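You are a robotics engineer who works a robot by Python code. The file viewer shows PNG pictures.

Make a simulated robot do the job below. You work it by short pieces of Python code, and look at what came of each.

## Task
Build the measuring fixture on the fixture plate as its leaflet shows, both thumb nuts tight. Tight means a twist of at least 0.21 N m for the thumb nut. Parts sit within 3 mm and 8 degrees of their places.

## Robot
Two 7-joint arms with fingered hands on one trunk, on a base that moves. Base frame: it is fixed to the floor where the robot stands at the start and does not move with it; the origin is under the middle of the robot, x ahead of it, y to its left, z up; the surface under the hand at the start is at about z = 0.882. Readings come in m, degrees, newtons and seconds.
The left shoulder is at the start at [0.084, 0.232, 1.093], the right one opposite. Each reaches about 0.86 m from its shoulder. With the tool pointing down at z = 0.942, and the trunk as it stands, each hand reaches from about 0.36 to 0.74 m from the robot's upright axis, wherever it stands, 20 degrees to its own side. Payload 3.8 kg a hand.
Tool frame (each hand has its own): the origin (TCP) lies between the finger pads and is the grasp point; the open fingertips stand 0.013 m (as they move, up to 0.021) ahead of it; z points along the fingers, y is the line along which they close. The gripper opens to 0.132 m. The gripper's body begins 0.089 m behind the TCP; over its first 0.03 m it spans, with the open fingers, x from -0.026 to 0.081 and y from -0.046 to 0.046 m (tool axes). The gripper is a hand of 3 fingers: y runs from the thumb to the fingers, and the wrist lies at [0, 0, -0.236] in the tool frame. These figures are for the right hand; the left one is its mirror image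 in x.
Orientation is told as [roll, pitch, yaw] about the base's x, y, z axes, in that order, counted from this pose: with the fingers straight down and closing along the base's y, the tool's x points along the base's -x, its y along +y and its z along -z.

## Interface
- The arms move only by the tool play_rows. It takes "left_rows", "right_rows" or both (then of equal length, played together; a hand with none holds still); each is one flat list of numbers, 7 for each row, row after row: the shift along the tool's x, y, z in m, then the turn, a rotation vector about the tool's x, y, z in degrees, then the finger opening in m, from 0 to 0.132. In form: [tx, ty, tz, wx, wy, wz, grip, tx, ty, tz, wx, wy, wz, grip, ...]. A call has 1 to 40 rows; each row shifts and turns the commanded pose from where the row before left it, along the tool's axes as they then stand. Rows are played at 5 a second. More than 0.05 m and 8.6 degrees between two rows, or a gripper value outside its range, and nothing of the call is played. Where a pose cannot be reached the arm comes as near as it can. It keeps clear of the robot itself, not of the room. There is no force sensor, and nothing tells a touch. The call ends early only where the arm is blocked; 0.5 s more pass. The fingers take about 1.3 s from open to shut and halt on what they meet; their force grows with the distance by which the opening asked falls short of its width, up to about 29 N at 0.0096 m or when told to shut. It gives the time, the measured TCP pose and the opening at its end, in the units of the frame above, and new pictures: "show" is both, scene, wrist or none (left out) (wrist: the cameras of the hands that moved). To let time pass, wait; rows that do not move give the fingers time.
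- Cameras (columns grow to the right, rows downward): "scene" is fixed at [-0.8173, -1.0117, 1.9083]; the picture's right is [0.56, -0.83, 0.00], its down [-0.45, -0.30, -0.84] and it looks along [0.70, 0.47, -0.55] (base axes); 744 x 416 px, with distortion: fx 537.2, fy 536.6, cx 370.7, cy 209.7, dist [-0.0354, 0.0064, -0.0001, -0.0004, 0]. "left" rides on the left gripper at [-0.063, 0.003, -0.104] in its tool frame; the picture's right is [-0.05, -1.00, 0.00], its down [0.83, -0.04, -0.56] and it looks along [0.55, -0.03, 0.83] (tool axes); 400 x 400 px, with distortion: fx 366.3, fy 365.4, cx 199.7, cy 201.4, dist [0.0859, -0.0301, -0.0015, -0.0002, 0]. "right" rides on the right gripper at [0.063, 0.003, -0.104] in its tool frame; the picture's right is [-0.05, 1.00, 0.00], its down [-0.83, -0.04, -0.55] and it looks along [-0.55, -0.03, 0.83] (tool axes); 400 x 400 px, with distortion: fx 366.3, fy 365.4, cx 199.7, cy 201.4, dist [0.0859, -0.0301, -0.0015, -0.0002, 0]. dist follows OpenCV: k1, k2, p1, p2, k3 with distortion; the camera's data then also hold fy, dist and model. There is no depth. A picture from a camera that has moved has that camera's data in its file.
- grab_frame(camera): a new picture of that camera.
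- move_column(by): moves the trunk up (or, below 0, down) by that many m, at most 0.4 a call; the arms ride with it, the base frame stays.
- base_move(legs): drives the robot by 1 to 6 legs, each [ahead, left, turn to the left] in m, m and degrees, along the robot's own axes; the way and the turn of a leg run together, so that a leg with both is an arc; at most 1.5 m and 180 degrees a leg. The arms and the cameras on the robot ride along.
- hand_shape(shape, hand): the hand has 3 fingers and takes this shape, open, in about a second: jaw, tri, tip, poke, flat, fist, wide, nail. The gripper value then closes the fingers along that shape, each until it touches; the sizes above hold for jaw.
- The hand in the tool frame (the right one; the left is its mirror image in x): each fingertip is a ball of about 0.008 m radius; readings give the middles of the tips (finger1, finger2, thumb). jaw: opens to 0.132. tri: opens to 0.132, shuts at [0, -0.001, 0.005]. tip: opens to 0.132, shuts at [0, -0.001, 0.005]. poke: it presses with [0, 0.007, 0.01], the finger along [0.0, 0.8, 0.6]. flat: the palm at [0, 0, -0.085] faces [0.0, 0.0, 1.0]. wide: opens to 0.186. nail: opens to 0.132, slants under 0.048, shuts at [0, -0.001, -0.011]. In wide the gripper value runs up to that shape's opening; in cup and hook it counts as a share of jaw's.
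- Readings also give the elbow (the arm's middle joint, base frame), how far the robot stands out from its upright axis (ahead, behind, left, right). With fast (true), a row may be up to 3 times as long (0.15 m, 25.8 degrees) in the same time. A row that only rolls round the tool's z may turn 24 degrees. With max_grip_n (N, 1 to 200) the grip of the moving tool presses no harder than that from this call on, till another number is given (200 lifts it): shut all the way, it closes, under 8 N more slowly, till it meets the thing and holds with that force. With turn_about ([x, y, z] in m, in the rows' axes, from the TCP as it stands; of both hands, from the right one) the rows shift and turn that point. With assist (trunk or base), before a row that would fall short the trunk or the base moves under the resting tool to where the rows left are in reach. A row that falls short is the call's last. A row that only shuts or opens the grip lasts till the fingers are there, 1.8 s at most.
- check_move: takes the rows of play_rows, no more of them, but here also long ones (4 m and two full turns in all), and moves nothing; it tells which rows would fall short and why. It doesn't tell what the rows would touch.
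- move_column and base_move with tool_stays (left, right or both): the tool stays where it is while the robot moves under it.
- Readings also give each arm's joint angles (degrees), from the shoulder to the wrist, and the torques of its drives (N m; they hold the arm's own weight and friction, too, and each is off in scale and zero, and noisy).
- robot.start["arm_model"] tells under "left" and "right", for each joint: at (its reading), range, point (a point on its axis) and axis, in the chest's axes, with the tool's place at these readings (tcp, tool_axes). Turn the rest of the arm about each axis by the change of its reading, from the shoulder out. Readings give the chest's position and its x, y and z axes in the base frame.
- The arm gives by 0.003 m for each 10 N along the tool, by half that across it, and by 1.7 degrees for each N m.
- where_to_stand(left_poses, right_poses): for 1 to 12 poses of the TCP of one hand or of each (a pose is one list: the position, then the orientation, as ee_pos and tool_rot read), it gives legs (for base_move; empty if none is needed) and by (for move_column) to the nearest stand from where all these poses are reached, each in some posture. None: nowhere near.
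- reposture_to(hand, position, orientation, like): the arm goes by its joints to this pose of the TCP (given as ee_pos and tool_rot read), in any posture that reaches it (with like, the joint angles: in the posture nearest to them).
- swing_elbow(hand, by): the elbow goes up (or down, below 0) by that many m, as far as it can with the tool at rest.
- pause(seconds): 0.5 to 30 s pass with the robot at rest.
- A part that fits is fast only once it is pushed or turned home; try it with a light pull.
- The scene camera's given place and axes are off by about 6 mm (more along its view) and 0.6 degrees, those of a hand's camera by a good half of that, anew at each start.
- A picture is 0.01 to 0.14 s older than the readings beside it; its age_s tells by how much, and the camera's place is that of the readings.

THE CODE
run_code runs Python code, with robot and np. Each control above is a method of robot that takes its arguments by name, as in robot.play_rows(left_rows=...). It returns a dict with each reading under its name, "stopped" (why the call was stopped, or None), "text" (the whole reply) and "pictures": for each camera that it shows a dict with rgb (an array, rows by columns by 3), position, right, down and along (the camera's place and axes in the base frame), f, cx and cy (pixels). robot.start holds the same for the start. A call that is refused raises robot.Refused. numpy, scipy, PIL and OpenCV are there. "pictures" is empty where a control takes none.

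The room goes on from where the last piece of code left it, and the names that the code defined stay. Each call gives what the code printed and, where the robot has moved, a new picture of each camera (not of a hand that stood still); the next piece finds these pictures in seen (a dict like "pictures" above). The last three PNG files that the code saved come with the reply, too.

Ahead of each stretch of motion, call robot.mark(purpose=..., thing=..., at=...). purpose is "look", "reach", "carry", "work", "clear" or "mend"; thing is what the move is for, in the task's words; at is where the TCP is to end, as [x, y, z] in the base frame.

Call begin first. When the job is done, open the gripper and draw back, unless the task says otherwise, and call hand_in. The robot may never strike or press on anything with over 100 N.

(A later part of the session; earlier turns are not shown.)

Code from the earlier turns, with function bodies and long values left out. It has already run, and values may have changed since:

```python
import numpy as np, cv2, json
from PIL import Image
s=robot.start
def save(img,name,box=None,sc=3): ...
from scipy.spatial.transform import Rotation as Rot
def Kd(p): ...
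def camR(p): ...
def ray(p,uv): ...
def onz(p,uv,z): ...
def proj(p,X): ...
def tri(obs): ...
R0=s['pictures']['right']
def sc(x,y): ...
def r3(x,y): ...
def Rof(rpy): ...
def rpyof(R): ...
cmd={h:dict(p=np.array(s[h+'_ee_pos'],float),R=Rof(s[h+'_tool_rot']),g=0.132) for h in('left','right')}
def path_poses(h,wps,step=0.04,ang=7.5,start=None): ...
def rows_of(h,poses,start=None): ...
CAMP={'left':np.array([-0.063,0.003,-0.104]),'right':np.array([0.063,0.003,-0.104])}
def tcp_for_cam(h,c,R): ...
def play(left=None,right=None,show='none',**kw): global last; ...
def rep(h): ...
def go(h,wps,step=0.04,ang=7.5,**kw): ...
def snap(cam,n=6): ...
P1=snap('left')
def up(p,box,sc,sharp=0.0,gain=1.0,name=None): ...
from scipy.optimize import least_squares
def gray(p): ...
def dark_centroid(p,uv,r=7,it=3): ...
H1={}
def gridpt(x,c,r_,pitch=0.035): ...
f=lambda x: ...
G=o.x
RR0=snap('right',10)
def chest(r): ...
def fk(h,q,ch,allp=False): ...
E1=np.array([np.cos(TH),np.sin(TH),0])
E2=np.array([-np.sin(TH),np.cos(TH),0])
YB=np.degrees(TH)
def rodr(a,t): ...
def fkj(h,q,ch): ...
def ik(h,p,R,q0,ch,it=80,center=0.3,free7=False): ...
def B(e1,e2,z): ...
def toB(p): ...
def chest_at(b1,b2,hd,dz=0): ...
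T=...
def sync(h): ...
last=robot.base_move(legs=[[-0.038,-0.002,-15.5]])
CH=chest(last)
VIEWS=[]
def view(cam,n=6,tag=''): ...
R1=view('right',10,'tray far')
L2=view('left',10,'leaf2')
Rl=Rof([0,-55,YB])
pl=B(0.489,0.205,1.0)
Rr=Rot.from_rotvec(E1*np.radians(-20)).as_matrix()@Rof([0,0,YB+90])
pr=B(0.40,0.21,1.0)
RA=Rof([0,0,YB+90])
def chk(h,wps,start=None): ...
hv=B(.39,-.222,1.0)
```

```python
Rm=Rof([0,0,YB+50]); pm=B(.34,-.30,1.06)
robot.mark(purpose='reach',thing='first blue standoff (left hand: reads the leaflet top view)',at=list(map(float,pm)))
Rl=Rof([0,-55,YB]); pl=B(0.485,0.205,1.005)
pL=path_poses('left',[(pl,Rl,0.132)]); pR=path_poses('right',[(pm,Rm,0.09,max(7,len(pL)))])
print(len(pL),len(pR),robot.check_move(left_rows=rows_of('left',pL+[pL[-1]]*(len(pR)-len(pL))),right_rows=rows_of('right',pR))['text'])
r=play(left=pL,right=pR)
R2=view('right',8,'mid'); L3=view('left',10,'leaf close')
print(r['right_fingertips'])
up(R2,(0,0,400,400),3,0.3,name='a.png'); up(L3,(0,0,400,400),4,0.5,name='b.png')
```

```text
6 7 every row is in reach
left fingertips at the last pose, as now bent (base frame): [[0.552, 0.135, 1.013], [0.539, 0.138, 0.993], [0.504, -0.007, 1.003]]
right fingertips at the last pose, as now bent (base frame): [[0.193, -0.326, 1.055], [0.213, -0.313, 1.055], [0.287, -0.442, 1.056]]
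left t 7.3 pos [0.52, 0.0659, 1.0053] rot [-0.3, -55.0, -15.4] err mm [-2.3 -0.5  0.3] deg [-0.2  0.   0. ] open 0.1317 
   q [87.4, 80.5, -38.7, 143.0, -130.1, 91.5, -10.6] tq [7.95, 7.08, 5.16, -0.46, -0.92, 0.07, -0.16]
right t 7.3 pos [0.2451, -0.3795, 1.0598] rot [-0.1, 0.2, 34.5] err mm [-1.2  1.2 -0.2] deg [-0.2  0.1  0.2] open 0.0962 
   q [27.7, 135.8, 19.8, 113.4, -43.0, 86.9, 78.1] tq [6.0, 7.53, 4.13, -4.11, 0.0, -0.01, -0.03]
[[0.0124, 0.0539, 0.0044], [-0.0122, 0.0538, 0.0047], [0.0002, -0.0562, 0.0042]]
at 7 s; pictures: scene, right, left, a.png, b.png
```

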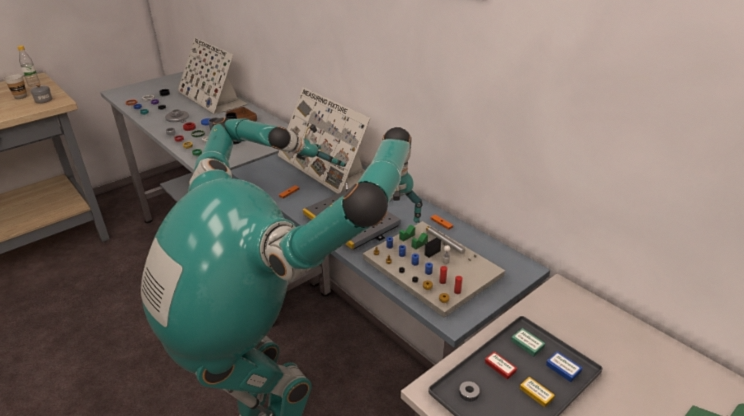

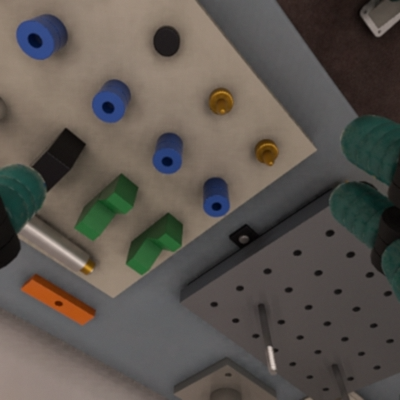

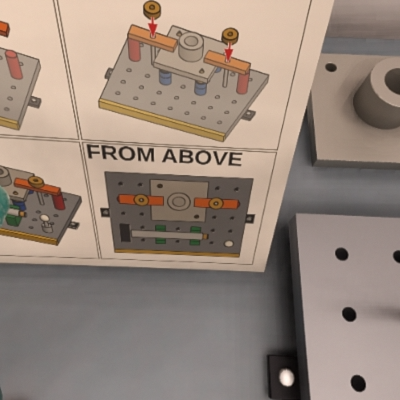

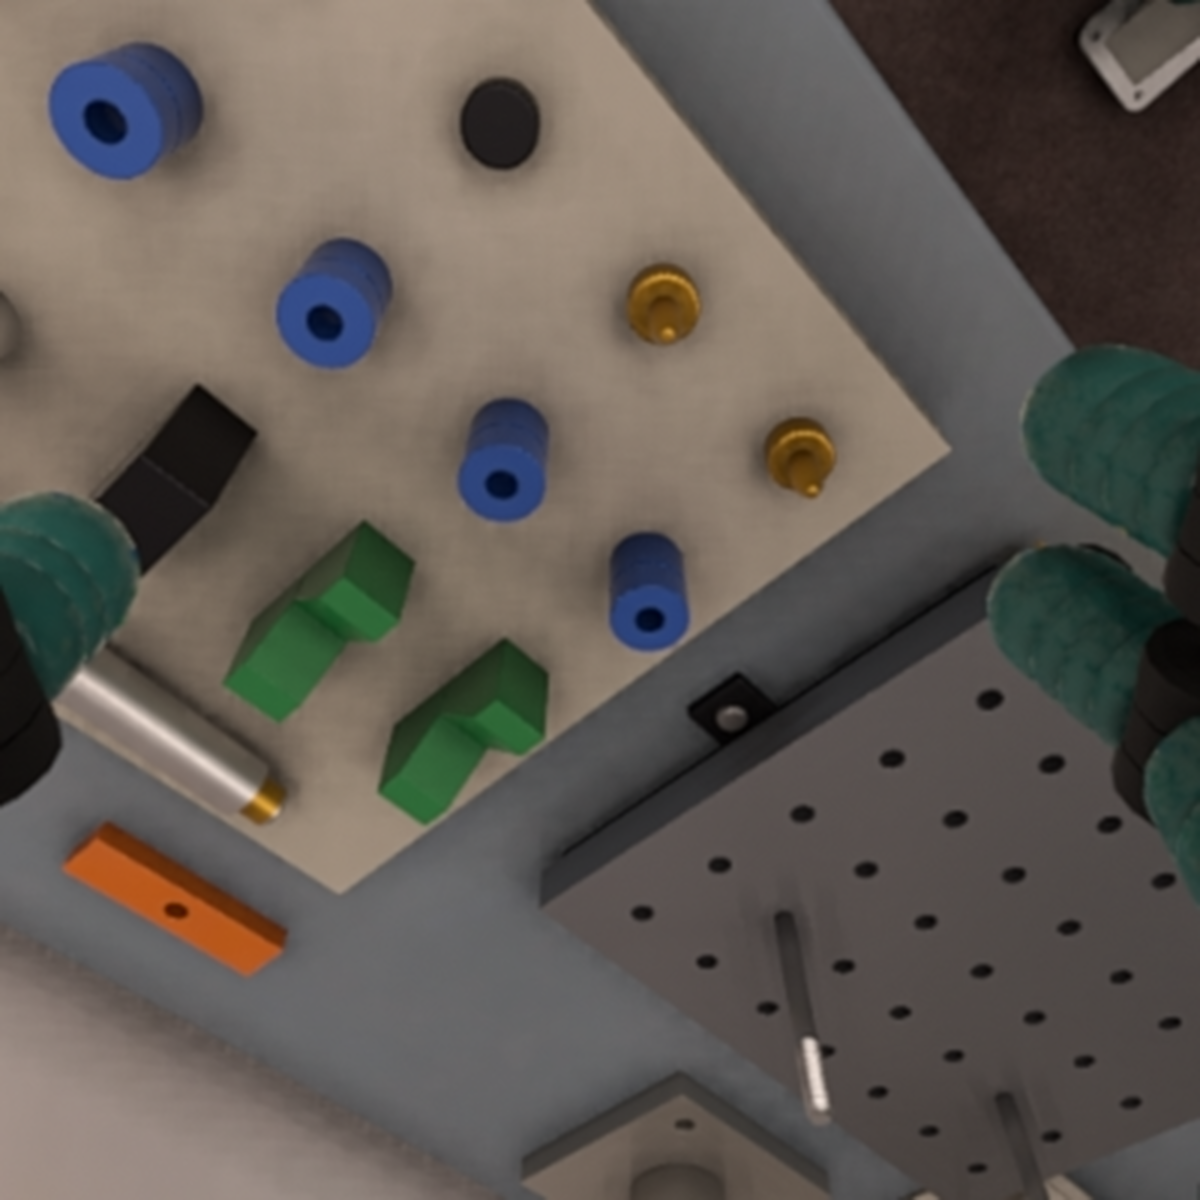

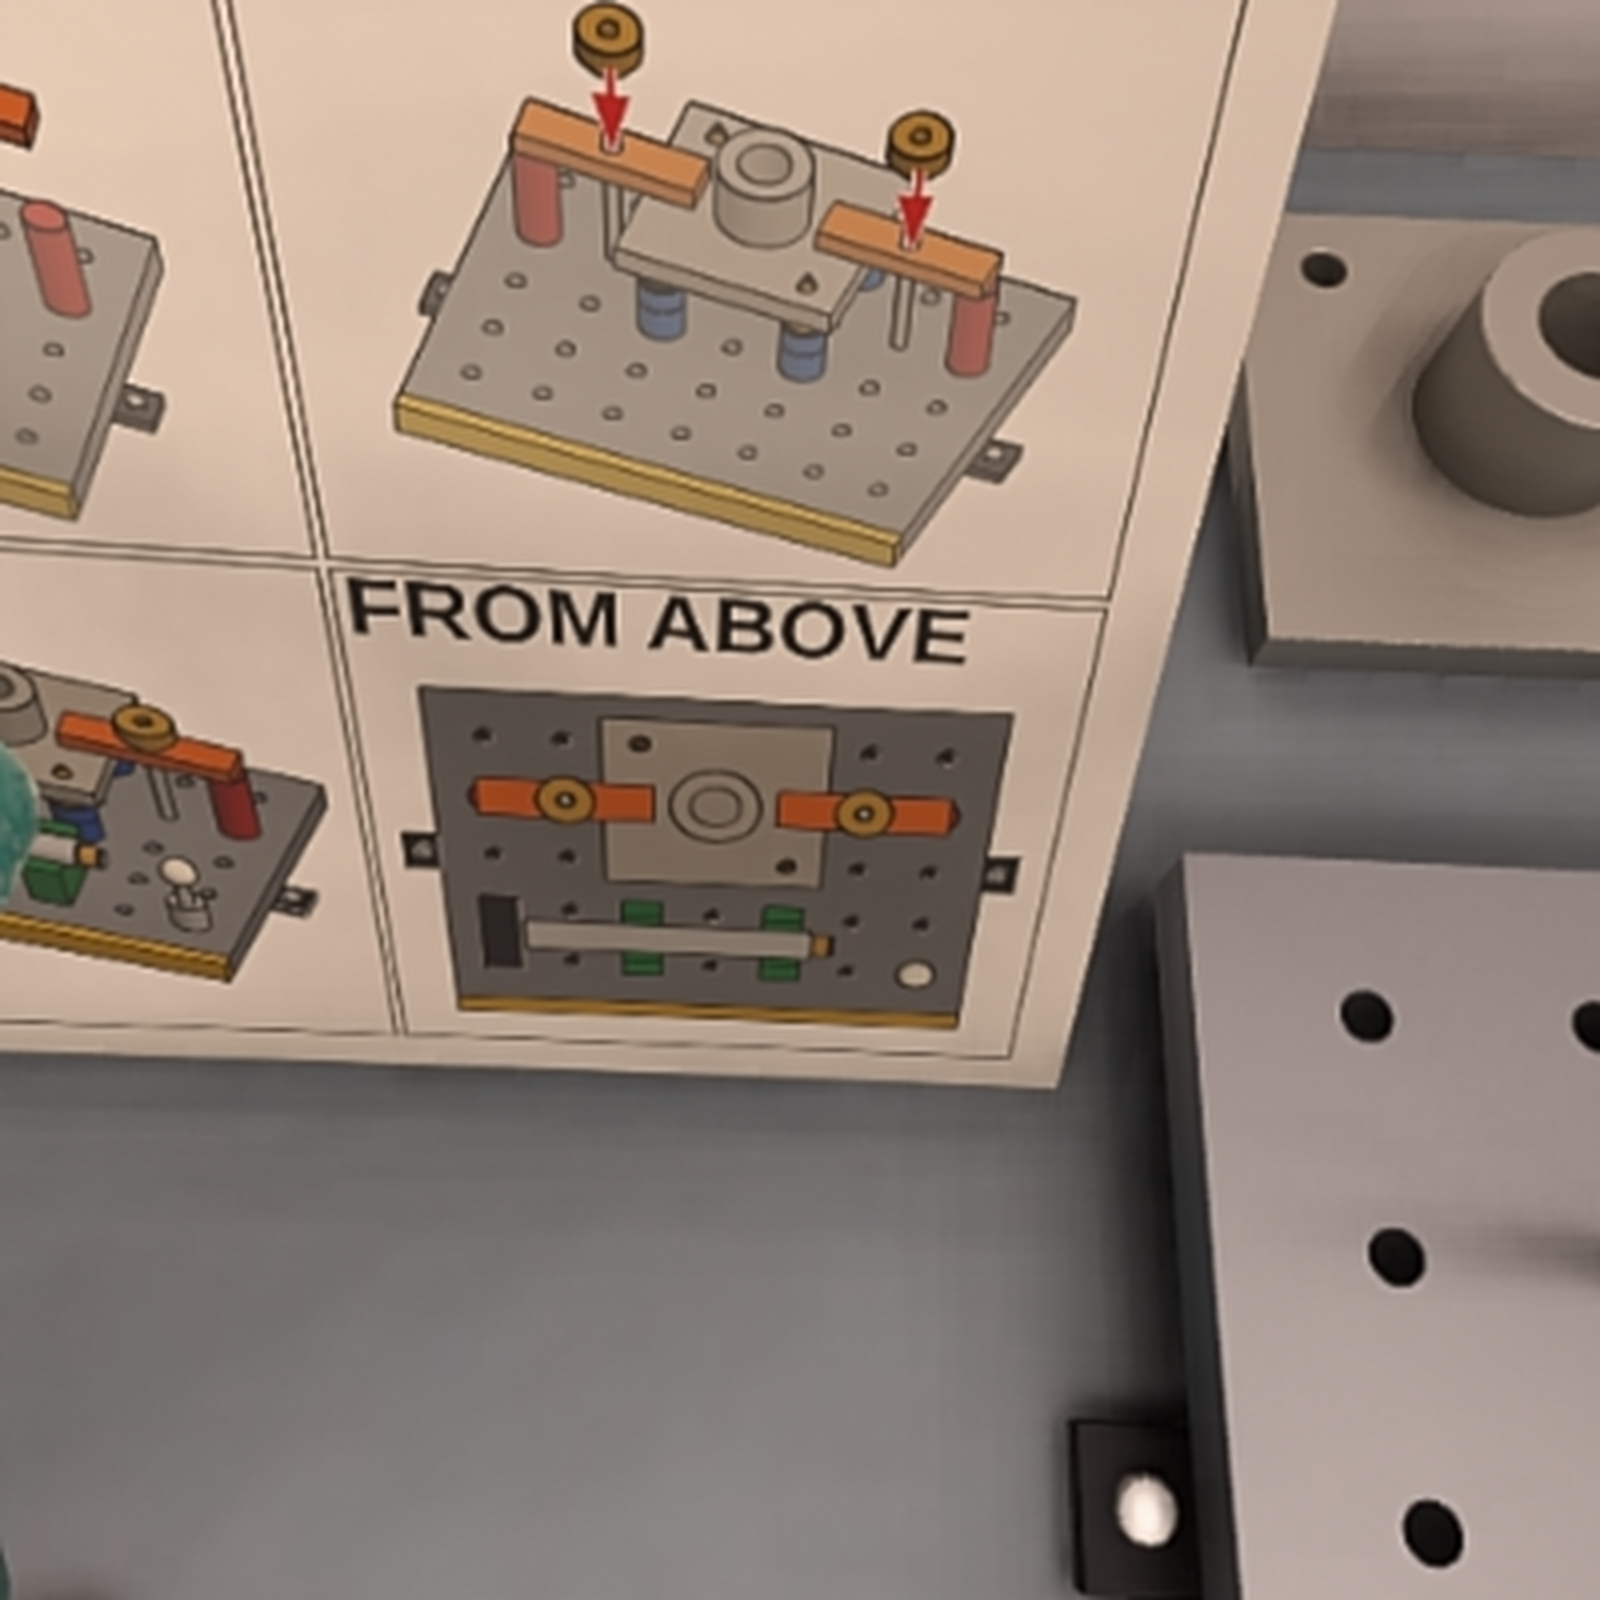

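```python
def r4(x,y): return ((x+.5)/4-.5,(y+.5)/4-.5)
hp={(0,0):(483,734),(1,0):(561,738),(5,0):(869,752),(6,0):(946,756),(0,2):(493,853),(1,2):(567,856),(5,2):(856,869),(6,2):(928,872),(1,3):(570,909),(3,3):(712,915),(5,3):(851,921),(6,3):(920,924),(1,4):(572,960),(3,4):(710,965),(5,4):(846,971)}
K_,d_=Kd(L3)
src=cv2.undistortPoints(np.array([r4(*v) for v in hp.values()]).reshape(-1,1,2),K_,d_,P=K_).reshape(-1,2)
dst=np.array([[200+180*c,180+180*r_] for c,r_ in hp.keys()],float)
Hm,_=cv2.findHomography(dst,src)
yy,xx=np.mgrid[0:1100,0:1500]; w=cv2.perspectiveTransform(np.stack([xx,yy],-1).astype(np.float64),Hm).reshape(-1,2)
xn=np.c_[(w[:,0]-K_[0,2])/K_[0,0],(w[:,1]-K_[1,2])/K_[1,1],np.ones(len(w))]
r2=xn[:,0]**2+xn[:,1]**2; fct=1+d_[0]*r2+d_[1]*r2**2
u=(xn[:,0]*fct+2*d_[2]*xn[:,0]*xn[:,1]+d_[3]*(r2+2*xn[:,0]**2))*K_[0,0]+K_[0,2]; v=(xn[:,1]*fct+d_[2]*(r2+2*xn[:,1]**2)+2*d_[3]*xn[:,0]*xn[:,1])*K_[1,1]+K_[1,2]
im=cv2.remap(L3['avg'],u.reshape(1100,1500).astype(np.float32),v.reshape(1100,1500).astype(np.float32),cv2.INTER_LANCZOS4)
im=np.clip(im*1.4,0,255).astype(np.uint8)
prof=im[800:820].mean((0,2))
for c in range(7):
    for r_ in range(5): cv2.drawMarker(im,(200+180*c,180+180*r_),(0,255,255),cv2.MARKER_CROSS,10,1)
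Image.fromarray(im).save('a.png')
print([(x,int(prof[x])) for x in range(140,300,5)]);print([(x,int(prof[x])) for x in range(980,1080,5)])
```

```text
[(140, 115), (145, 97), (150, 74), (155, 57), (160, 53), (165, 53), (170, 54), (175, 55), (180, 55), (185, 54), (190, 54), (195, 54), (200, 54), (205, 54), (210, 54), (215, 54), (220, 53), (225, 53), (230, 53), (235, 52), (240, 55), (245, 69), (250, 87), (255, 94), (260, 93), (265, 107), (270, 136), (275, 162), (280, 169), (285, 168), (290, 167), (295, 167)]
[(980, 166), (985, 167), (990, 156), (995, 134), (1000, 110), (1005, 97), (1010, 98), (1015, 111), (1020, 123), (1025, 126), (1030, 125), (1035, 121), (1040, 108), (1045, 81), (1050, 57), (1055, 51), (1060, 66), (1065, 88), (1070, 105), (1075, 112)]
at 7 s; pictures: a.png
```

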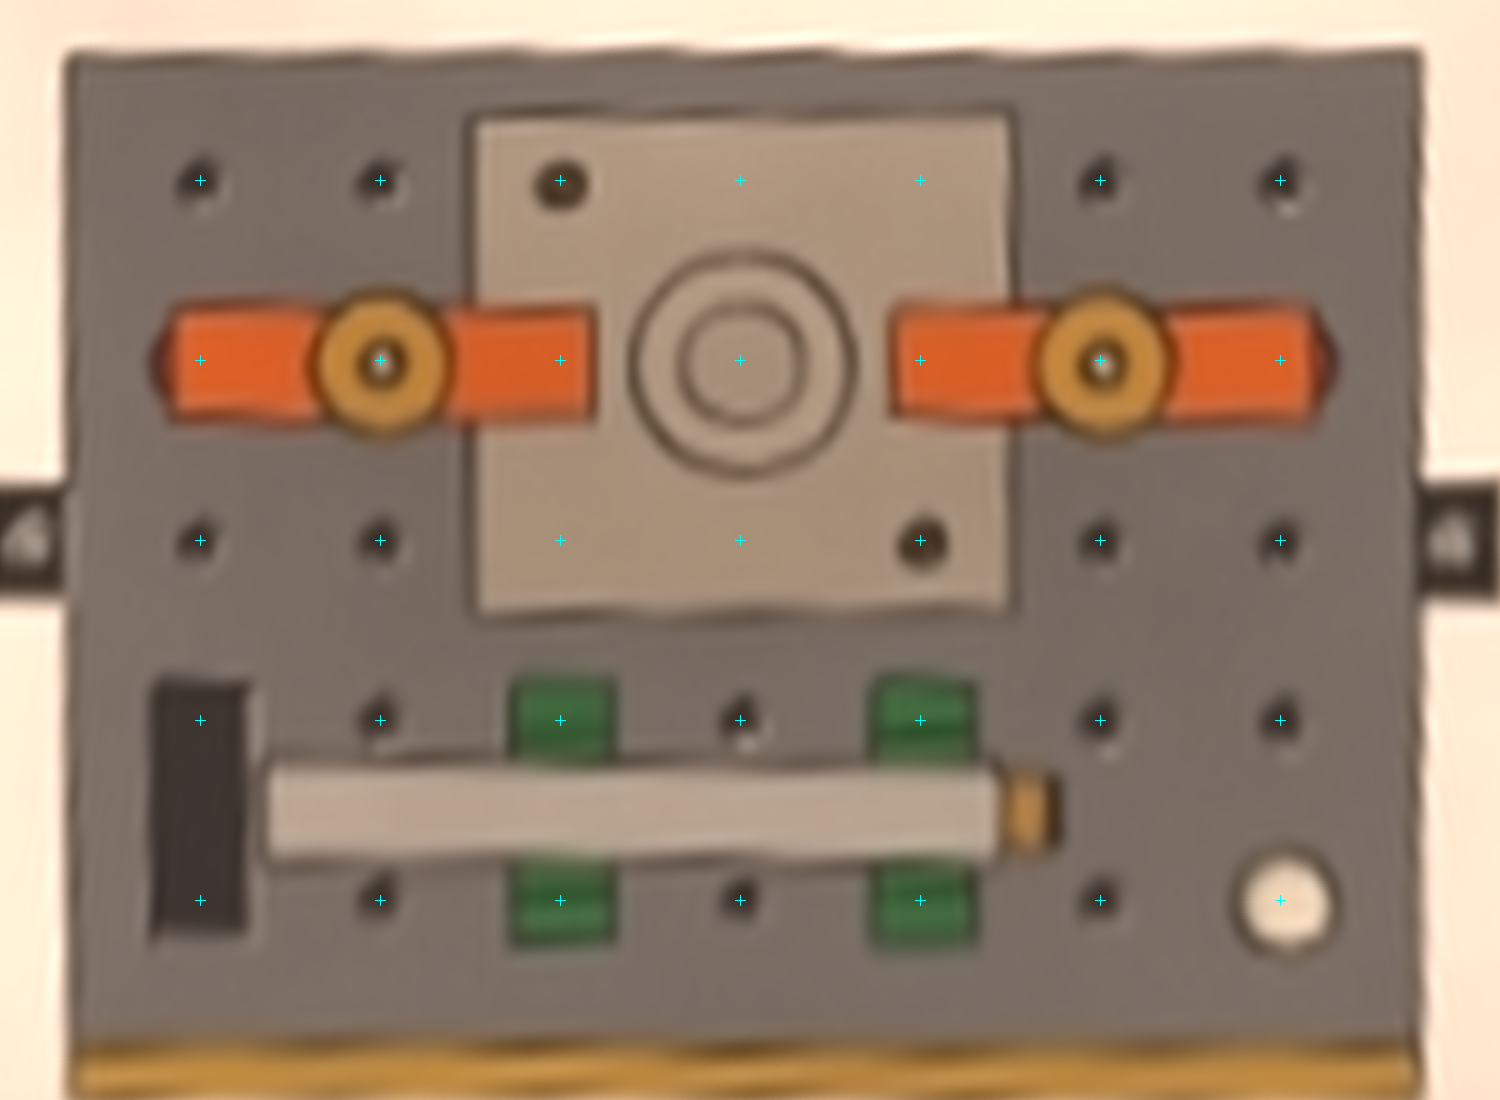

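```python
pr=B(0.40,0.22,0.99); ph=B(.399,-.213,0.985)
pL=path_poses('left',[(pr,Rr,0.132)]); pR=path_poses('right',[(ph,RA,0.05,len(pL))])
print(len(pL),len(pR),robot.check_move(left_rows=rows_of('left',pL),right_rows=rows_of('right',pR))['text'])
robot.mark(purpose='reach',thing='first blue standoff',at=list(map(float,ph)))
r=play(left=pL,right=pR)
R3=view('right',8,'hover b1'); L4=view('left',8,'ready')
print(r['right_fingertips'])
up(R3,(0,0,400,400),3,0.3,name='a.png'); up(L4,(0,0,400,400),3,0.3,name='b.png')
```

```text
15 15 every row is in reach
left fingertips at the last pose, as now bent (base frame): [[0.375, 0.133, 0.982], [0.369, 0.111, 0.99], [0.516, 0.082, 0.987]]
right fingertips at the last pose, as now bent (base frame): [[0.27, -0.309, 0.98], [0.277, -0.286, 0.981], [0.379, -0.327, 0.982]]
left t 10.8 pos [0.4432, 0.1032, 0.9921] rot [0.1, 19.9, 74.3] err mm [-1.4 -0.6  2.1] deg [ 0.1  0.1 -0.1] open 0.1317 
   q [87.6, 86.6, -33.3, 114.7, -64.0, 92.7, 55.9] tq [7.72, 9.07, 5.95, -0.6, -0.05, -0.11, -0.05]
right t 10.8 pos [0.3243, -0.3129, 0.9849] rot [0.0, 0.0, 74.7] err mm [-2.3 -0.1 -0.1] deg [0.  0.  0.4] open 0.0491 
   q [-13.4, 143.1, 53.5, 108.4, -52.3, 76.8, 50.9] tq [9.18, 1.88, 4.73, -3.53, 0.02, -0.03, 0.04]
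[[0.0119, 0.0316, 0.0052], [-0.0117, 0.032, 0.0051], [0.0003, -0.0321, 0.0039]]
at 11 s; pictures: scene, right, left, a.png, b.png
```

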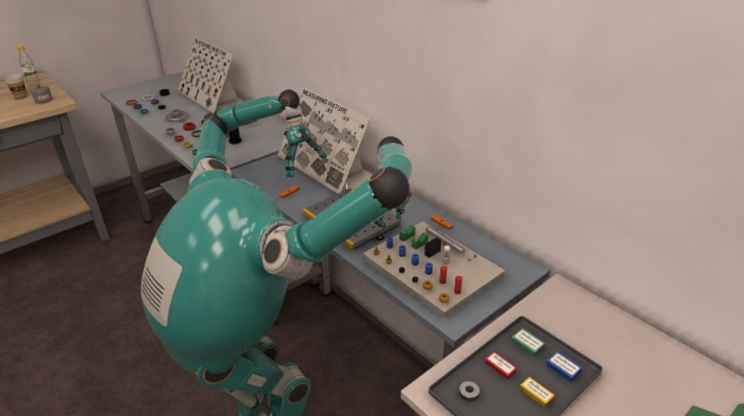

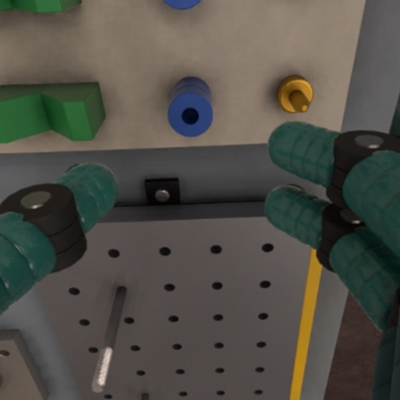

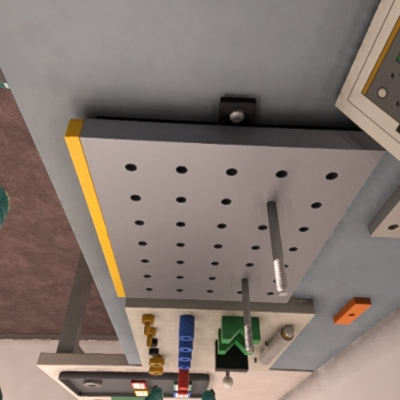

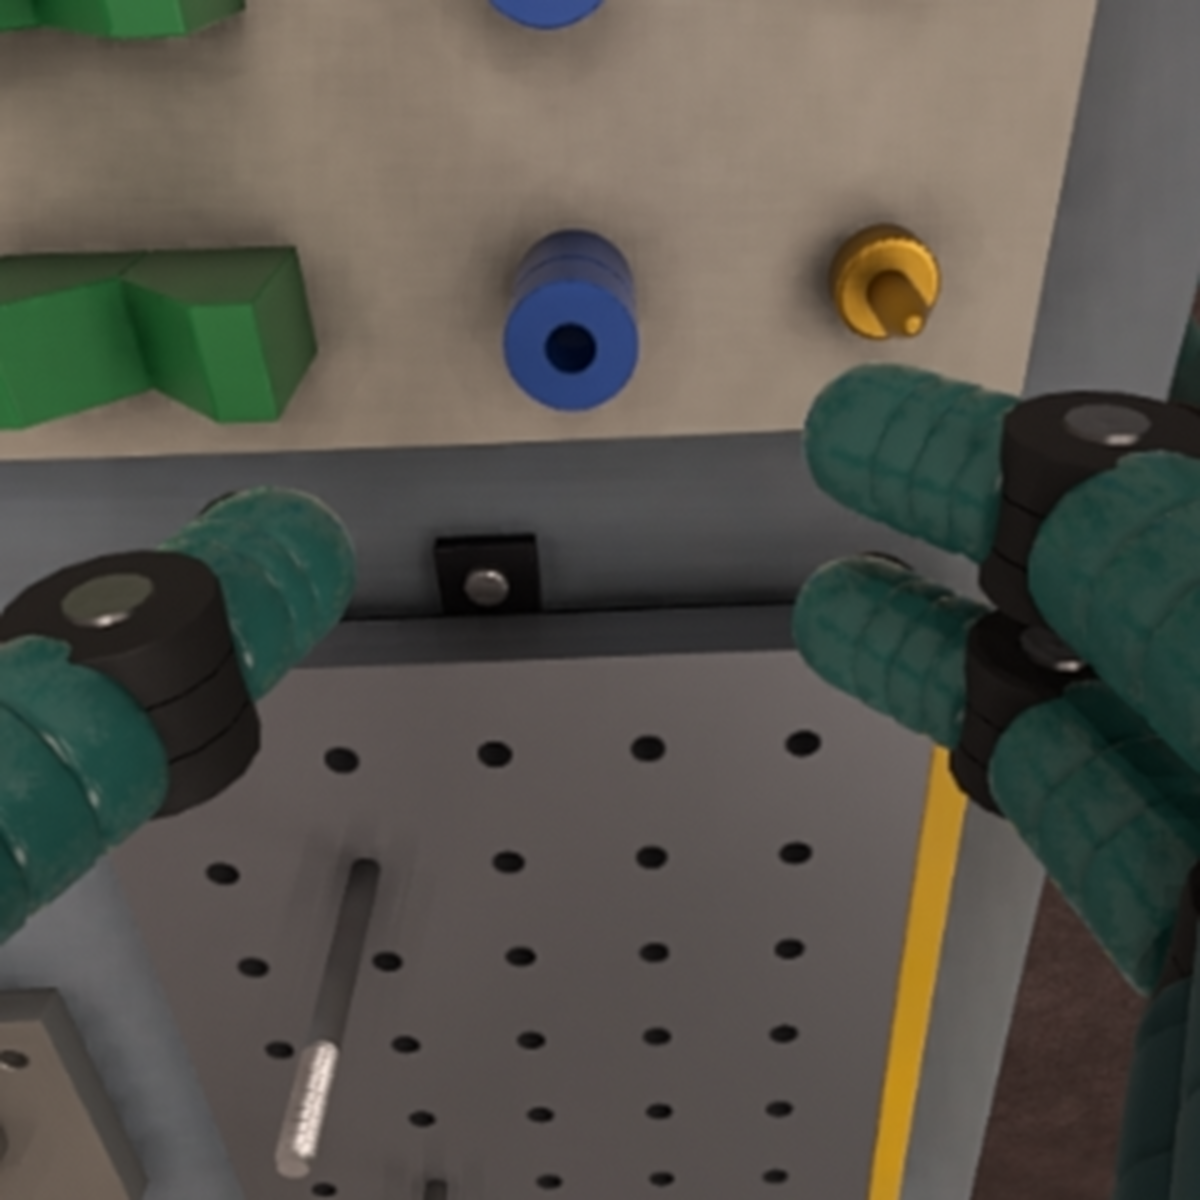

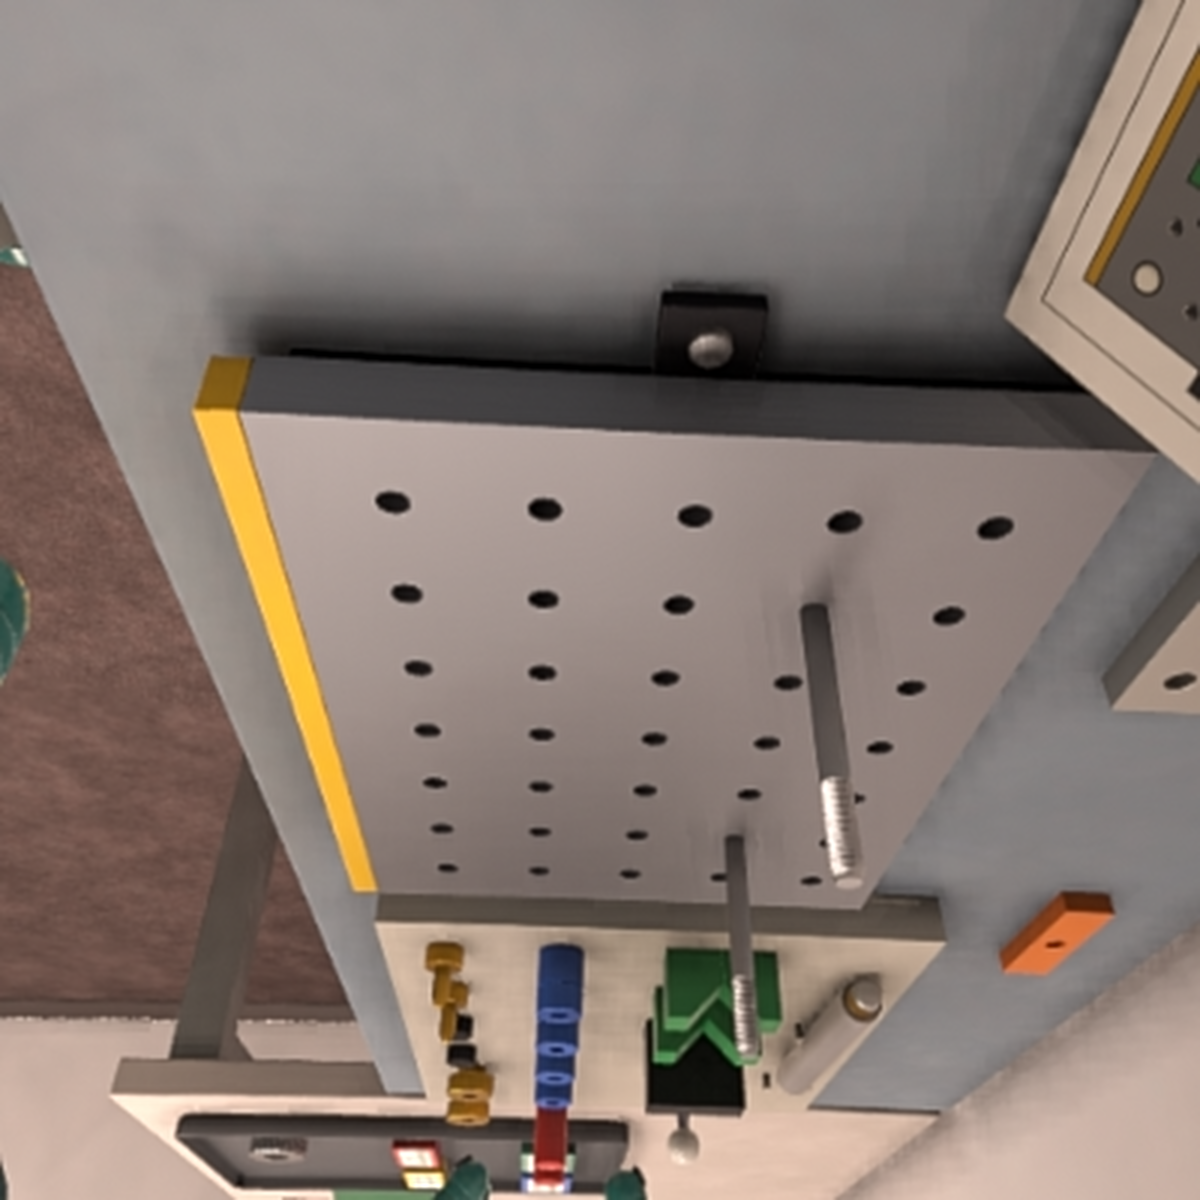

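```python
from scipy.ndimage import map_coordinates
def GP(c,r_,pitch=1.0): return np.array([(2-r_)*pitch,(3-c)*pitch,0.])
def blob(g,uv,Minv,rad=1.0):
    """dark ellipse centroid; Minv maps px offsets to units of hole radius"""
    uv=np.array(uv,float); W=int(np.ceil(2.6*np.abs(np.linalg.inv(Minv)).sum(1).max()))+4
    for it in range(4):
        x0,y0=int(round(uv[0])),int(round(uv[1]))
        if x0<3 or y0<3 or x0>396 or y0>396: return None
        ys,xs=np.mgrid[max(0,y0-W):min(400,y0+W+1),max(0,x0-W):min(400,x0+W+1)]
        o=np.stack([xs-uv[0],ys-uv[1]],-1); d=np.linalg.norm(o@Minv.T,axis=-1); dp=np.linalg.norm(o,axis=-1)
        ex=(d-1)*dp/np.maximum(d,1e-6)   # px outside the ellipse
        m=(ex<2.2)|(d<1); ring=(ex>=2.2)&(ex<4)
        gg=g[ys,xs]
        if ring.sum()<8 or xs[m].min()==0 or xs[m].max()==399 or ys[m].min()==0 or ys[m].max()==399: return None
        bg=np.median(gg[ring]); lo=np.percentile(gg[m],8)
        if bg-lo<12: return None
        w=np.clip((bg-gg-0.2*(bg-lo))/(0.5*(bg-lo)),0,1)*m
        uv=np.array([(w*xs).sum(),(w*ys).sum()])/w.sum()
    area=w.sum()*abs(np.linalg.det(Minv))/np.pi
    rs=(np.percentile(gg[ring],97)-np.percentile(gg[ring],3))/(bg-lo)
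    return uv,area,rs
def gridfit(p,seed=None,rt=None,skip=(),verbose=True):
    """camera pose against the grid, in pitch units"""
    K,d=Kd(p); g=gray(p)
    if rt is None:
        ob=np.array([GP(*k) for k in seed]); im=np.array(list(seed.values()),float)
        ok,rv,tv=cv2.solvePnP(ob,im,K,d,flags=cv2.SOLVEPNP_SQPNP)
    else: rv,tv=rt
    for it in range(3):
        obs={}
        for c in range(7):
            for r_ in range(5):
                if (r_==1 and c in(1,5)) or (c,r_) in skip: continue
                X=GP(c,r_); 
                if (cv2.Rodrigues(rv)[0]@X+tv.ravel())[2]<1: continue
                u=cv2.projectPoints(np.array([X,X+[0.11,0,0],X+[0,0.11,0]]),rv,tv,K,d)[0].reshape(3,2)
                if np.abs(u[0]-200).max()>196: continue
                b=blob(g,u[0],np.linalg.inv((u[1:]-u[0]).T))
                if b and 0.75<b[1]<1.45 and b[2]<0.45 and np.linalg.norm(b[0]-u[0])<(8 if it==0 else 1.5): obs[(c,r_)]=b[0]
        if len(obs)<4: p['holes']=obs; return obs
        ob=np.array([GP(*k) for k in obs]); im=np.array(list(obs.values()))
        o=least_squares(lambda x:(cv2.projectPoints(ob,x[:3],x[3:],K,d)[0].reshape(-1,2)-im).ravel(),np.r_[rv.ravel(),tv.ravel()],loss='soft_l1',f_scale=0.2)
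        rv,tv=o.x[:3],o.x[3:]
    e=np.linalg.norm(o.fun.reshape(-1,2),axis=1); obs={k:v for (k,v),ee in zip(obs.items(),e) if ee<0.6}
    p['holes']=obs; p['rt']=(rv,tv)
    if verbose: print(p.get('tag'),len(obs),'rms',np.sqrt(np.mean(e[e<0.6]**2)).round(3))
    return obs
P1['cam']='left';P1['tag']='P1';P1['ee']=np.array([0.4142,-0.0654,1.1478]);P1['rot']=np.array([0.1,-33.5,-15.3])
gridfit(P1,{k:v[0] for k,v in H1.items()})
gridfit(L4,{(0,4):r3(393,502),(0,0):r3(995,527),(3,4):r3(427,730),(3,0):r3(879,747),(6,3):r3(539,871)})
def r5(x,y): return (130+(x+.5)/5-.5,190+(y+.5)/5-.5)
gridfit(L2,{(0,0):r5(776,717),(0,1):r5(843,884),(3,0):r5(1201,618),(3,1):r5(1288,773),(2,2):r5(1235,987)})
gridfit(R2,{(6,0):r3(642,912),(6,4):r3(989,699),(5,4):r3(1051,764),(4,0):r3(767,1007),(3,3):r3(1121,976),(2,2):r3(1084,1061)})
gridfit(R3,{(6,1):r3(341,760),(6,4):r3(803,743),(5,0):r3(222,874),(3,4):r3(784,1033),(3,0):r3(279,1050),(2,2):r3(540,1114)})
for pit in(0.036,0.0365):
  for p in(P1,L2,L4,R2,R3):
    rv,tv=p['rt']; Rc=cv2.Rodrigues(rv)[0]; Rw=camR(p)@Rc; tw=p['position']+camR(p)@tv*pit
    print(pit,p['tag'],toB(tw),Rot.from_matrix(Rw).as_euler('xyz',degrees=True),tv*pit)
for p in VIEWS:
    Rt=Rof(p['rot']); print(p['tag'],Rt.T@(p['position']-p['ee']), p['cmd']['R'].T@(p['position']-p['cmd']['p']), fk(p['cam'],p['q'],CH)[0]-p['ee'])
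```

```text
P1 33 rms 0.047
ready 29 rms 0.068
leaf2 8 rms 0.041
mid 28 rms 0.048
hover b1 25 rms 0.056
0.036 P1 [0.4215 0.0016 0.8927] [  0.0395   0.2084 -15.6778] [ 0.0395 -0.0083  0.3779]
0.036 leaf2 [0.4184 0.005  0.8908] [  0.3075   0.0039 -15.5061] [0.2192 0.1883 0.4006]
0.036 ready [0.4239 0.0073 0.8939] [ -0.1947   0.1192 -15.7115] [0.0172 0.0426 0.3506]
0.036 mid [0.4237 0.0002 0.8946] [ -0.0677  -0.0788 -15.5279] [0.1414 0.1361 0.4143]
0.036 hover b1 [0.4278 0.003  0.8939] [  0.0804  -0.0984 -15.7573] [-0.0197  0.1248  0.3182]
0.0365 P1 [0.4217 0.0009 0.8875] [  0.0395   0.2084 -15.6778] [ 0.04   -0.0084  0.3832]
0.0365 leaf2 [0.419  0.0014 0.885 ] [  0.3075   0.0039 -15.5061] [0.2222 0.1909 0.4062]
0.0365 ready [0.4243 0.0031 0.8914] [ -0.1947   0.1192 -15.7115] [0.0174 0.0432 0.3555]
0.0365 mid [0.4255 0.005  0.8908] [ -0.0677  -0.0788 -15.5279] [0.1434 0.138  0.4201]
0.0365 hover b1 [0.4283 0.0069 0.8912] [  0.0804  -0.0984 -15.7573] [-0.02    0.1266  0.3226]
tray far [ 0.064   0.0029 -0.1039] [ 0.064   0.0029 -0.1039] [-0.0022 -0.0005 -0.0006]
leaf2 [-0.0639  0.0027 -0.1044] [-0.0639  0.0027 -0.1044] [-0.0014 -0.0002 -0.0003]
mid [ 0.0648  0.0032 -0.1054] [ 0.0648  0.0049 -0.1054] [-0.0009 -0.0014  0.0011]
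leaf close [-0.0651  0.0047 -0.1041] [-0.0641  0.0039 -0.106 ] [0.0006 0.0001 0.0018]
hover b1 [ 0.0624  0.0029 -0.1045] [ 0.0631  0.0048 -0.1044] [ 0.     -0.0001 -0.0015]
ready [-0.0636  0.0048 -0.1031] [-0.0618  0.0057 -0.1049] [ 0.0003  0.     -0.0029]
at 11 s; pictures: none, as the robot has not moved
```

```python
def edge_pts(p,uv,nrm,w=3.0,minc=12,smooth=0.5):
    """search along normals for the strongest colour edge; returns offsets and strengths"""
    img=p['avg'] if 'avg' in p else p['rgb'].astype(np.float32)
    ts=np.arange(-w-1.5,w+1.51,0.25)
    X=uv[:,None,:]+ts[None,:,None]*nrm[:,None,:]
    pr=np.stack([map_coordinates(img[...,c],[X[...,1],X[...,0]],order=3,mode='nearest') for c in range(3)],-1)
    gr=np.linalg.norm(pr[:,6:]-pr[:,:-6],axis=-1); tg=ts[3:-3]
    gr2=gr*np.exp(-0.5*(tg/(w*1.2))**2)
    i=np.clip(gr2.argmax(1),2,len(tg)-3); k=np.arange(len(uv))
    a,b,c=gr[k,i-2],gr[k,i],gr[k,i+2]
    off=tg[i]+np.clip(0.5*0.5*(a-c)/np.minimum(a-2*b+c,-1e-6),-0.4,0.4)
    ok=(b>minc)&(uv.min(1)>2)&(uv.max(1)<397)&(np.abs(off)<w)
    return off,ok
def fit_curves(model,x0,ws=(5,3,1.5),prior=None,minc=12,fs=0.3):
    """model(x)-> list of (picture, polyline px array). fits x to the edges"""
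    x=np.array(x0,float)
    for w in ws:
        data=[]
        for p,uv in model(x):
            t=np.gradient(uv,axis=0); t/=np.linalg.norm(t,axis=1,keepdims=True)+1e-12; n=np.c_[-t[:,1],t[:,0]]
            off,ok=edge_pts(p,uv,n,w,minc); data.append((uv+off[:,None]*n,n,ok))
        def res(x):
            r=[(((uv-d[0])*d[1]).sum(1))[d[2]] for (p,uv),d in zip(model(x),data)]
            if prior is not None: r.append(prior(x))
            return np.concatenate(r)
        o=least_squares(res,x,loss='cauchy',f_scale=fs*max(1,w/2),x_scale=1e-3,diff_step=None); x=o.x
    return x,np.median(np.abs(o.fun)),len(o.fun)
def overlay(p,curves,box,sc,name,gain=1.0):
    a=up(p,box,sc,0,gain).copy()
    for uv in curves:
        for q in np.atleast_2d(uv):
            c=((q-[box[0],box[1]])+.5)*sc-.5
            if np.all(np.isfinite(c)) and np.abs(c).max()<1e4: cv2.circle(a,(int(round(c[0])),int(round(c[1]))),1,(255,255,0),-1)
    if name: Image.fromarray(a).save(name)
    return a
def camdict(p,pos,R):
    q=dict(p); q['position']=np.array(pos); q['right'],q['down'],q['along']=R[:,0],R[:,1],R[:,2]; return q
def sphere_arc(p,C,r,a0,a1,n=30):
    """silhouette arc; angles in the picture (deg, 0=right, 90=down)"""
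    v=np.array(C)-p['position']; D=np.linalg.norm(v); v/=D
    ex=p['right']-v*(v@p['right']); ex/=np.linalg.norm(ex); ey=np.cross(v,ex)
    a=np.radians(np.linspace(a0,a1,n)); rr=r*np.sqrt(1-(r/D)**2)
    return proj(p,np.array(C)-v*r*r/D+rr*(np.cos(a)[:,None]*ex+np.sin(a)[:,None]*ey))
CR={'right':np.array([[-0.0515,-0.8299,-0.5556],[0.9987,-0.0435,-0.0276],[-0.0012,-0.5562,0.831]])}
CR['left']=np.mean([Rof(p['rot']).T@camR(p) for p in(P1,L2,L3,L4)],0); CR['right']=np.mean([Rof(p['rot']).T@camR(p) for p in(R1,R2,R3)],0)
for h in CR:
    u,_,vt=np.linalg.svd(CR[h]); CR[h]=u@vt
for p in(R2,R3):
    pc=camdict(p,CAMP['right'],CR['right']); cs=[]
    for i,(a0,a1) in enumerate([(140,260),(140,250),(-70,40)]):
        m=lambda x:[(pc,sphere_arc(pc,x,0.008,a0,a1))]
        x,e,n=fit_curves(m,p['tips'][i],ws=(12,8,4,2)); print(p['tag'],i,p['tips'][i],x,np.round((x-p['tips'][i])*1000,1),e,n)
        cs+=[m(x)[0][1],sphere_arc(pc,p['tips'][i],0.008,0,360,24)]
    overlay(p,cs,(0,100,400,260),4,'a.png' if p is R2 else 'b.png')
```

```text
mid 0 [0.0124 0.0539 0.0044] [0.0118 0.0529 0.003 ] [-0.6 -1.  -1.4] 0.14551837780218824 29
mid 1 [-0.0122  0.0538  0.0047] [-0.0128  0.0531  0.0047] [-0.6 -0.7  0. ] 0.13560893880350527 30
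mid 2 [ 0.0002 -0.0562  0.0042] [-0.032  -0.0863  0.0768] [-32.2 -30.1  72.6] 0.26366754107629115 20
hover b1 0 [0.0119 0.0316 0.0052] [0.009  0.0308 0.0082] [-2.9 -0.8  3. ] 0.22317573868538026 30
hover b1 1 [-0.0117  0.032   0.0051] [-0.023   0.0323  0.0179] [-11.3   0.3  12.8] 0.21635623618374117 29
hover b1 2 [ 0.0003 -0.0321  0.0039] [ 0.0509 -0.0092 -0.0846] [ 50.6  22.9 -88.5] 0.17068762801139947 5
at 11 s; pictures: a.png, b.png
```

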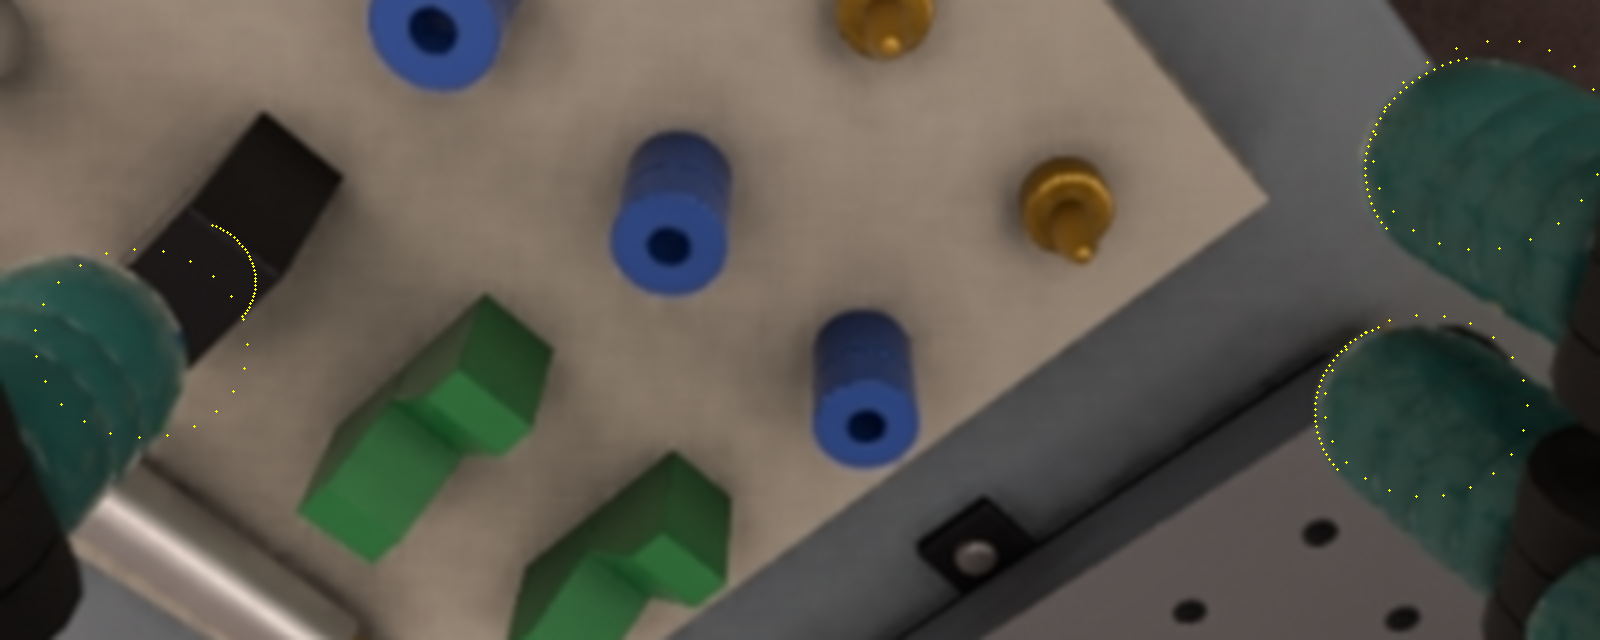

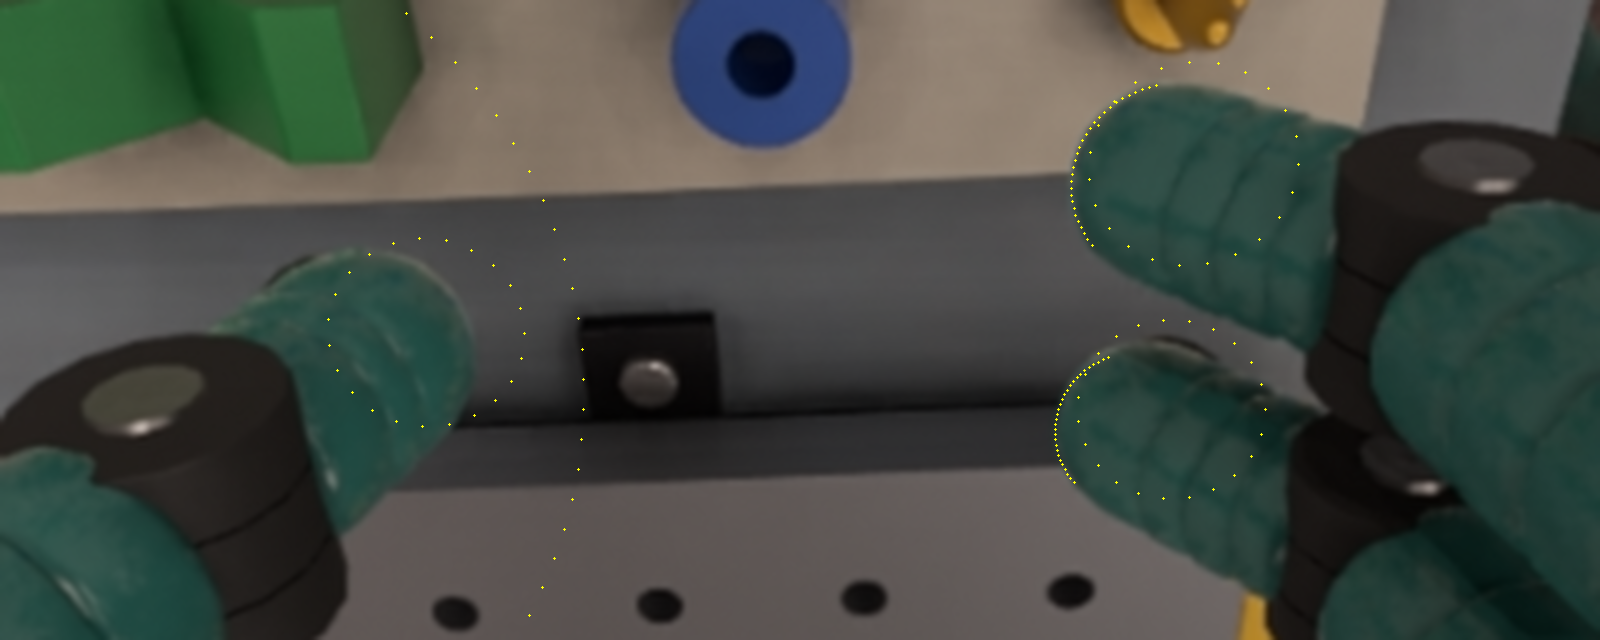

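```python
ARCS=[(150,255),(150,245),(-70,35)]
def m_tips(x):
    out=[]
    for j,p in enumerate((R2,R3)):
        pc=camdict(p,CAMP['right']+x[:3],CR['right'])
        for i,(a0,a1) in enumerate(ARCS): out.append((pc,sphere_arc(pc,p['tips'][i]+x[4+9*j+3*i:7+9*j+3*i],x[3],a0,a1)))
    return out
x0=np.r_[-0.002,0.003,0.004,0.0078,np.zeros(18)]
x,e,n=fit_curves(m_tips,x0,ws=(5,3,2,1.5),prior=lambda x:x[4:]/0.0003*0.5,minc=8); print(x*1000,e,n)
cs=m_tips(x); overlay(R2,[c[1] for c in cs[:3]],(0,100,400,260),4,'a.png');overlay(R3,[c[1] for c in cs[3:]],(0,100,400,260),4,'b.png')
XT=x
# tray features
def blue_hole(p,uv,rpx):
    g=(p['avg'] if 'avg' in p else p['rgb'].astype(np.float32))[...,2]
    b=blob(g,uv,np.eye(2)/rpx); return b[0]
def r5b(x,y): return (80+(x+.5)/5-.5,90+(y+.5)/5-.5)
RR0['cam']='right';RR0['tag']='R0';RR0['ee']=np.array(s['right_ee_pos']);RR0['rot']=np.array(s['right_tool_rot'])
RR0['feat']={'b1':blue_hole(RR0,r3(981,265),5.5),'b2':blue_hole(RR0,r3(778,220),5.5),'b3':blue_hole(RR0,r3(568,170),5.7),'b4':blue_hole(RR0,r3(343,115),6)}
R1['feat']={'b2':blue_hole(R1,r5b(1421,546),4.3),'b3':blue_hole(R1,r5b(1121,559),4.2),'b4':blue_hole(R1,r5b(829,572),4.2)}
R2['feat']={'b1':blue_hole(R2,r3(649,619),4.7),'b2':blue_hole(R2,r3(501,484),5.3),'b3':blue_hole(R2,r3(324,322),6.2),'b4':blue_hole(R2,r3(105,121),7.3)}
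R3['feat']={'b1':blue_hole(R3,r3(570,348),8.5)}
print(RR0['feat'],R1['feat'],R2['feat'],R3['feat'])
```

```text
[-1.2032  2.736   5.5802  8.0283  0.0268  0.208  -0.0072  1.8297 -0.0552  0.0573  0.9918  0.0416  0.0177 -0.338   0.6402 -0.0245  0.5734 -0.0792  0.0417
 -0.0575 -0.4858 -0.1036] 0.1715102194575625 196
{'b1': array([327.2049,  87.8468]), 'b2': array([259.3999,  72.6867]), 'b3': array([188.8234,  56.0971]), 'b4': array([114.1621,  37.7207])} {'b2': array([364.0425, 198.9041]), 'b3': array([303.9525, 201.5335]), 'b4': array([245.5062, 204.1306])} {'b1': array([216.165 , 206.0803]), 'b2': array([166.8208, 161.1028]), 'b3': array([107.7511, 107.1397]), 'b4': array([34.6219, 40.1537])} {'b1': array([189.7672, 115.6334])}
at 11 s; pictures: a.png, b.png
```

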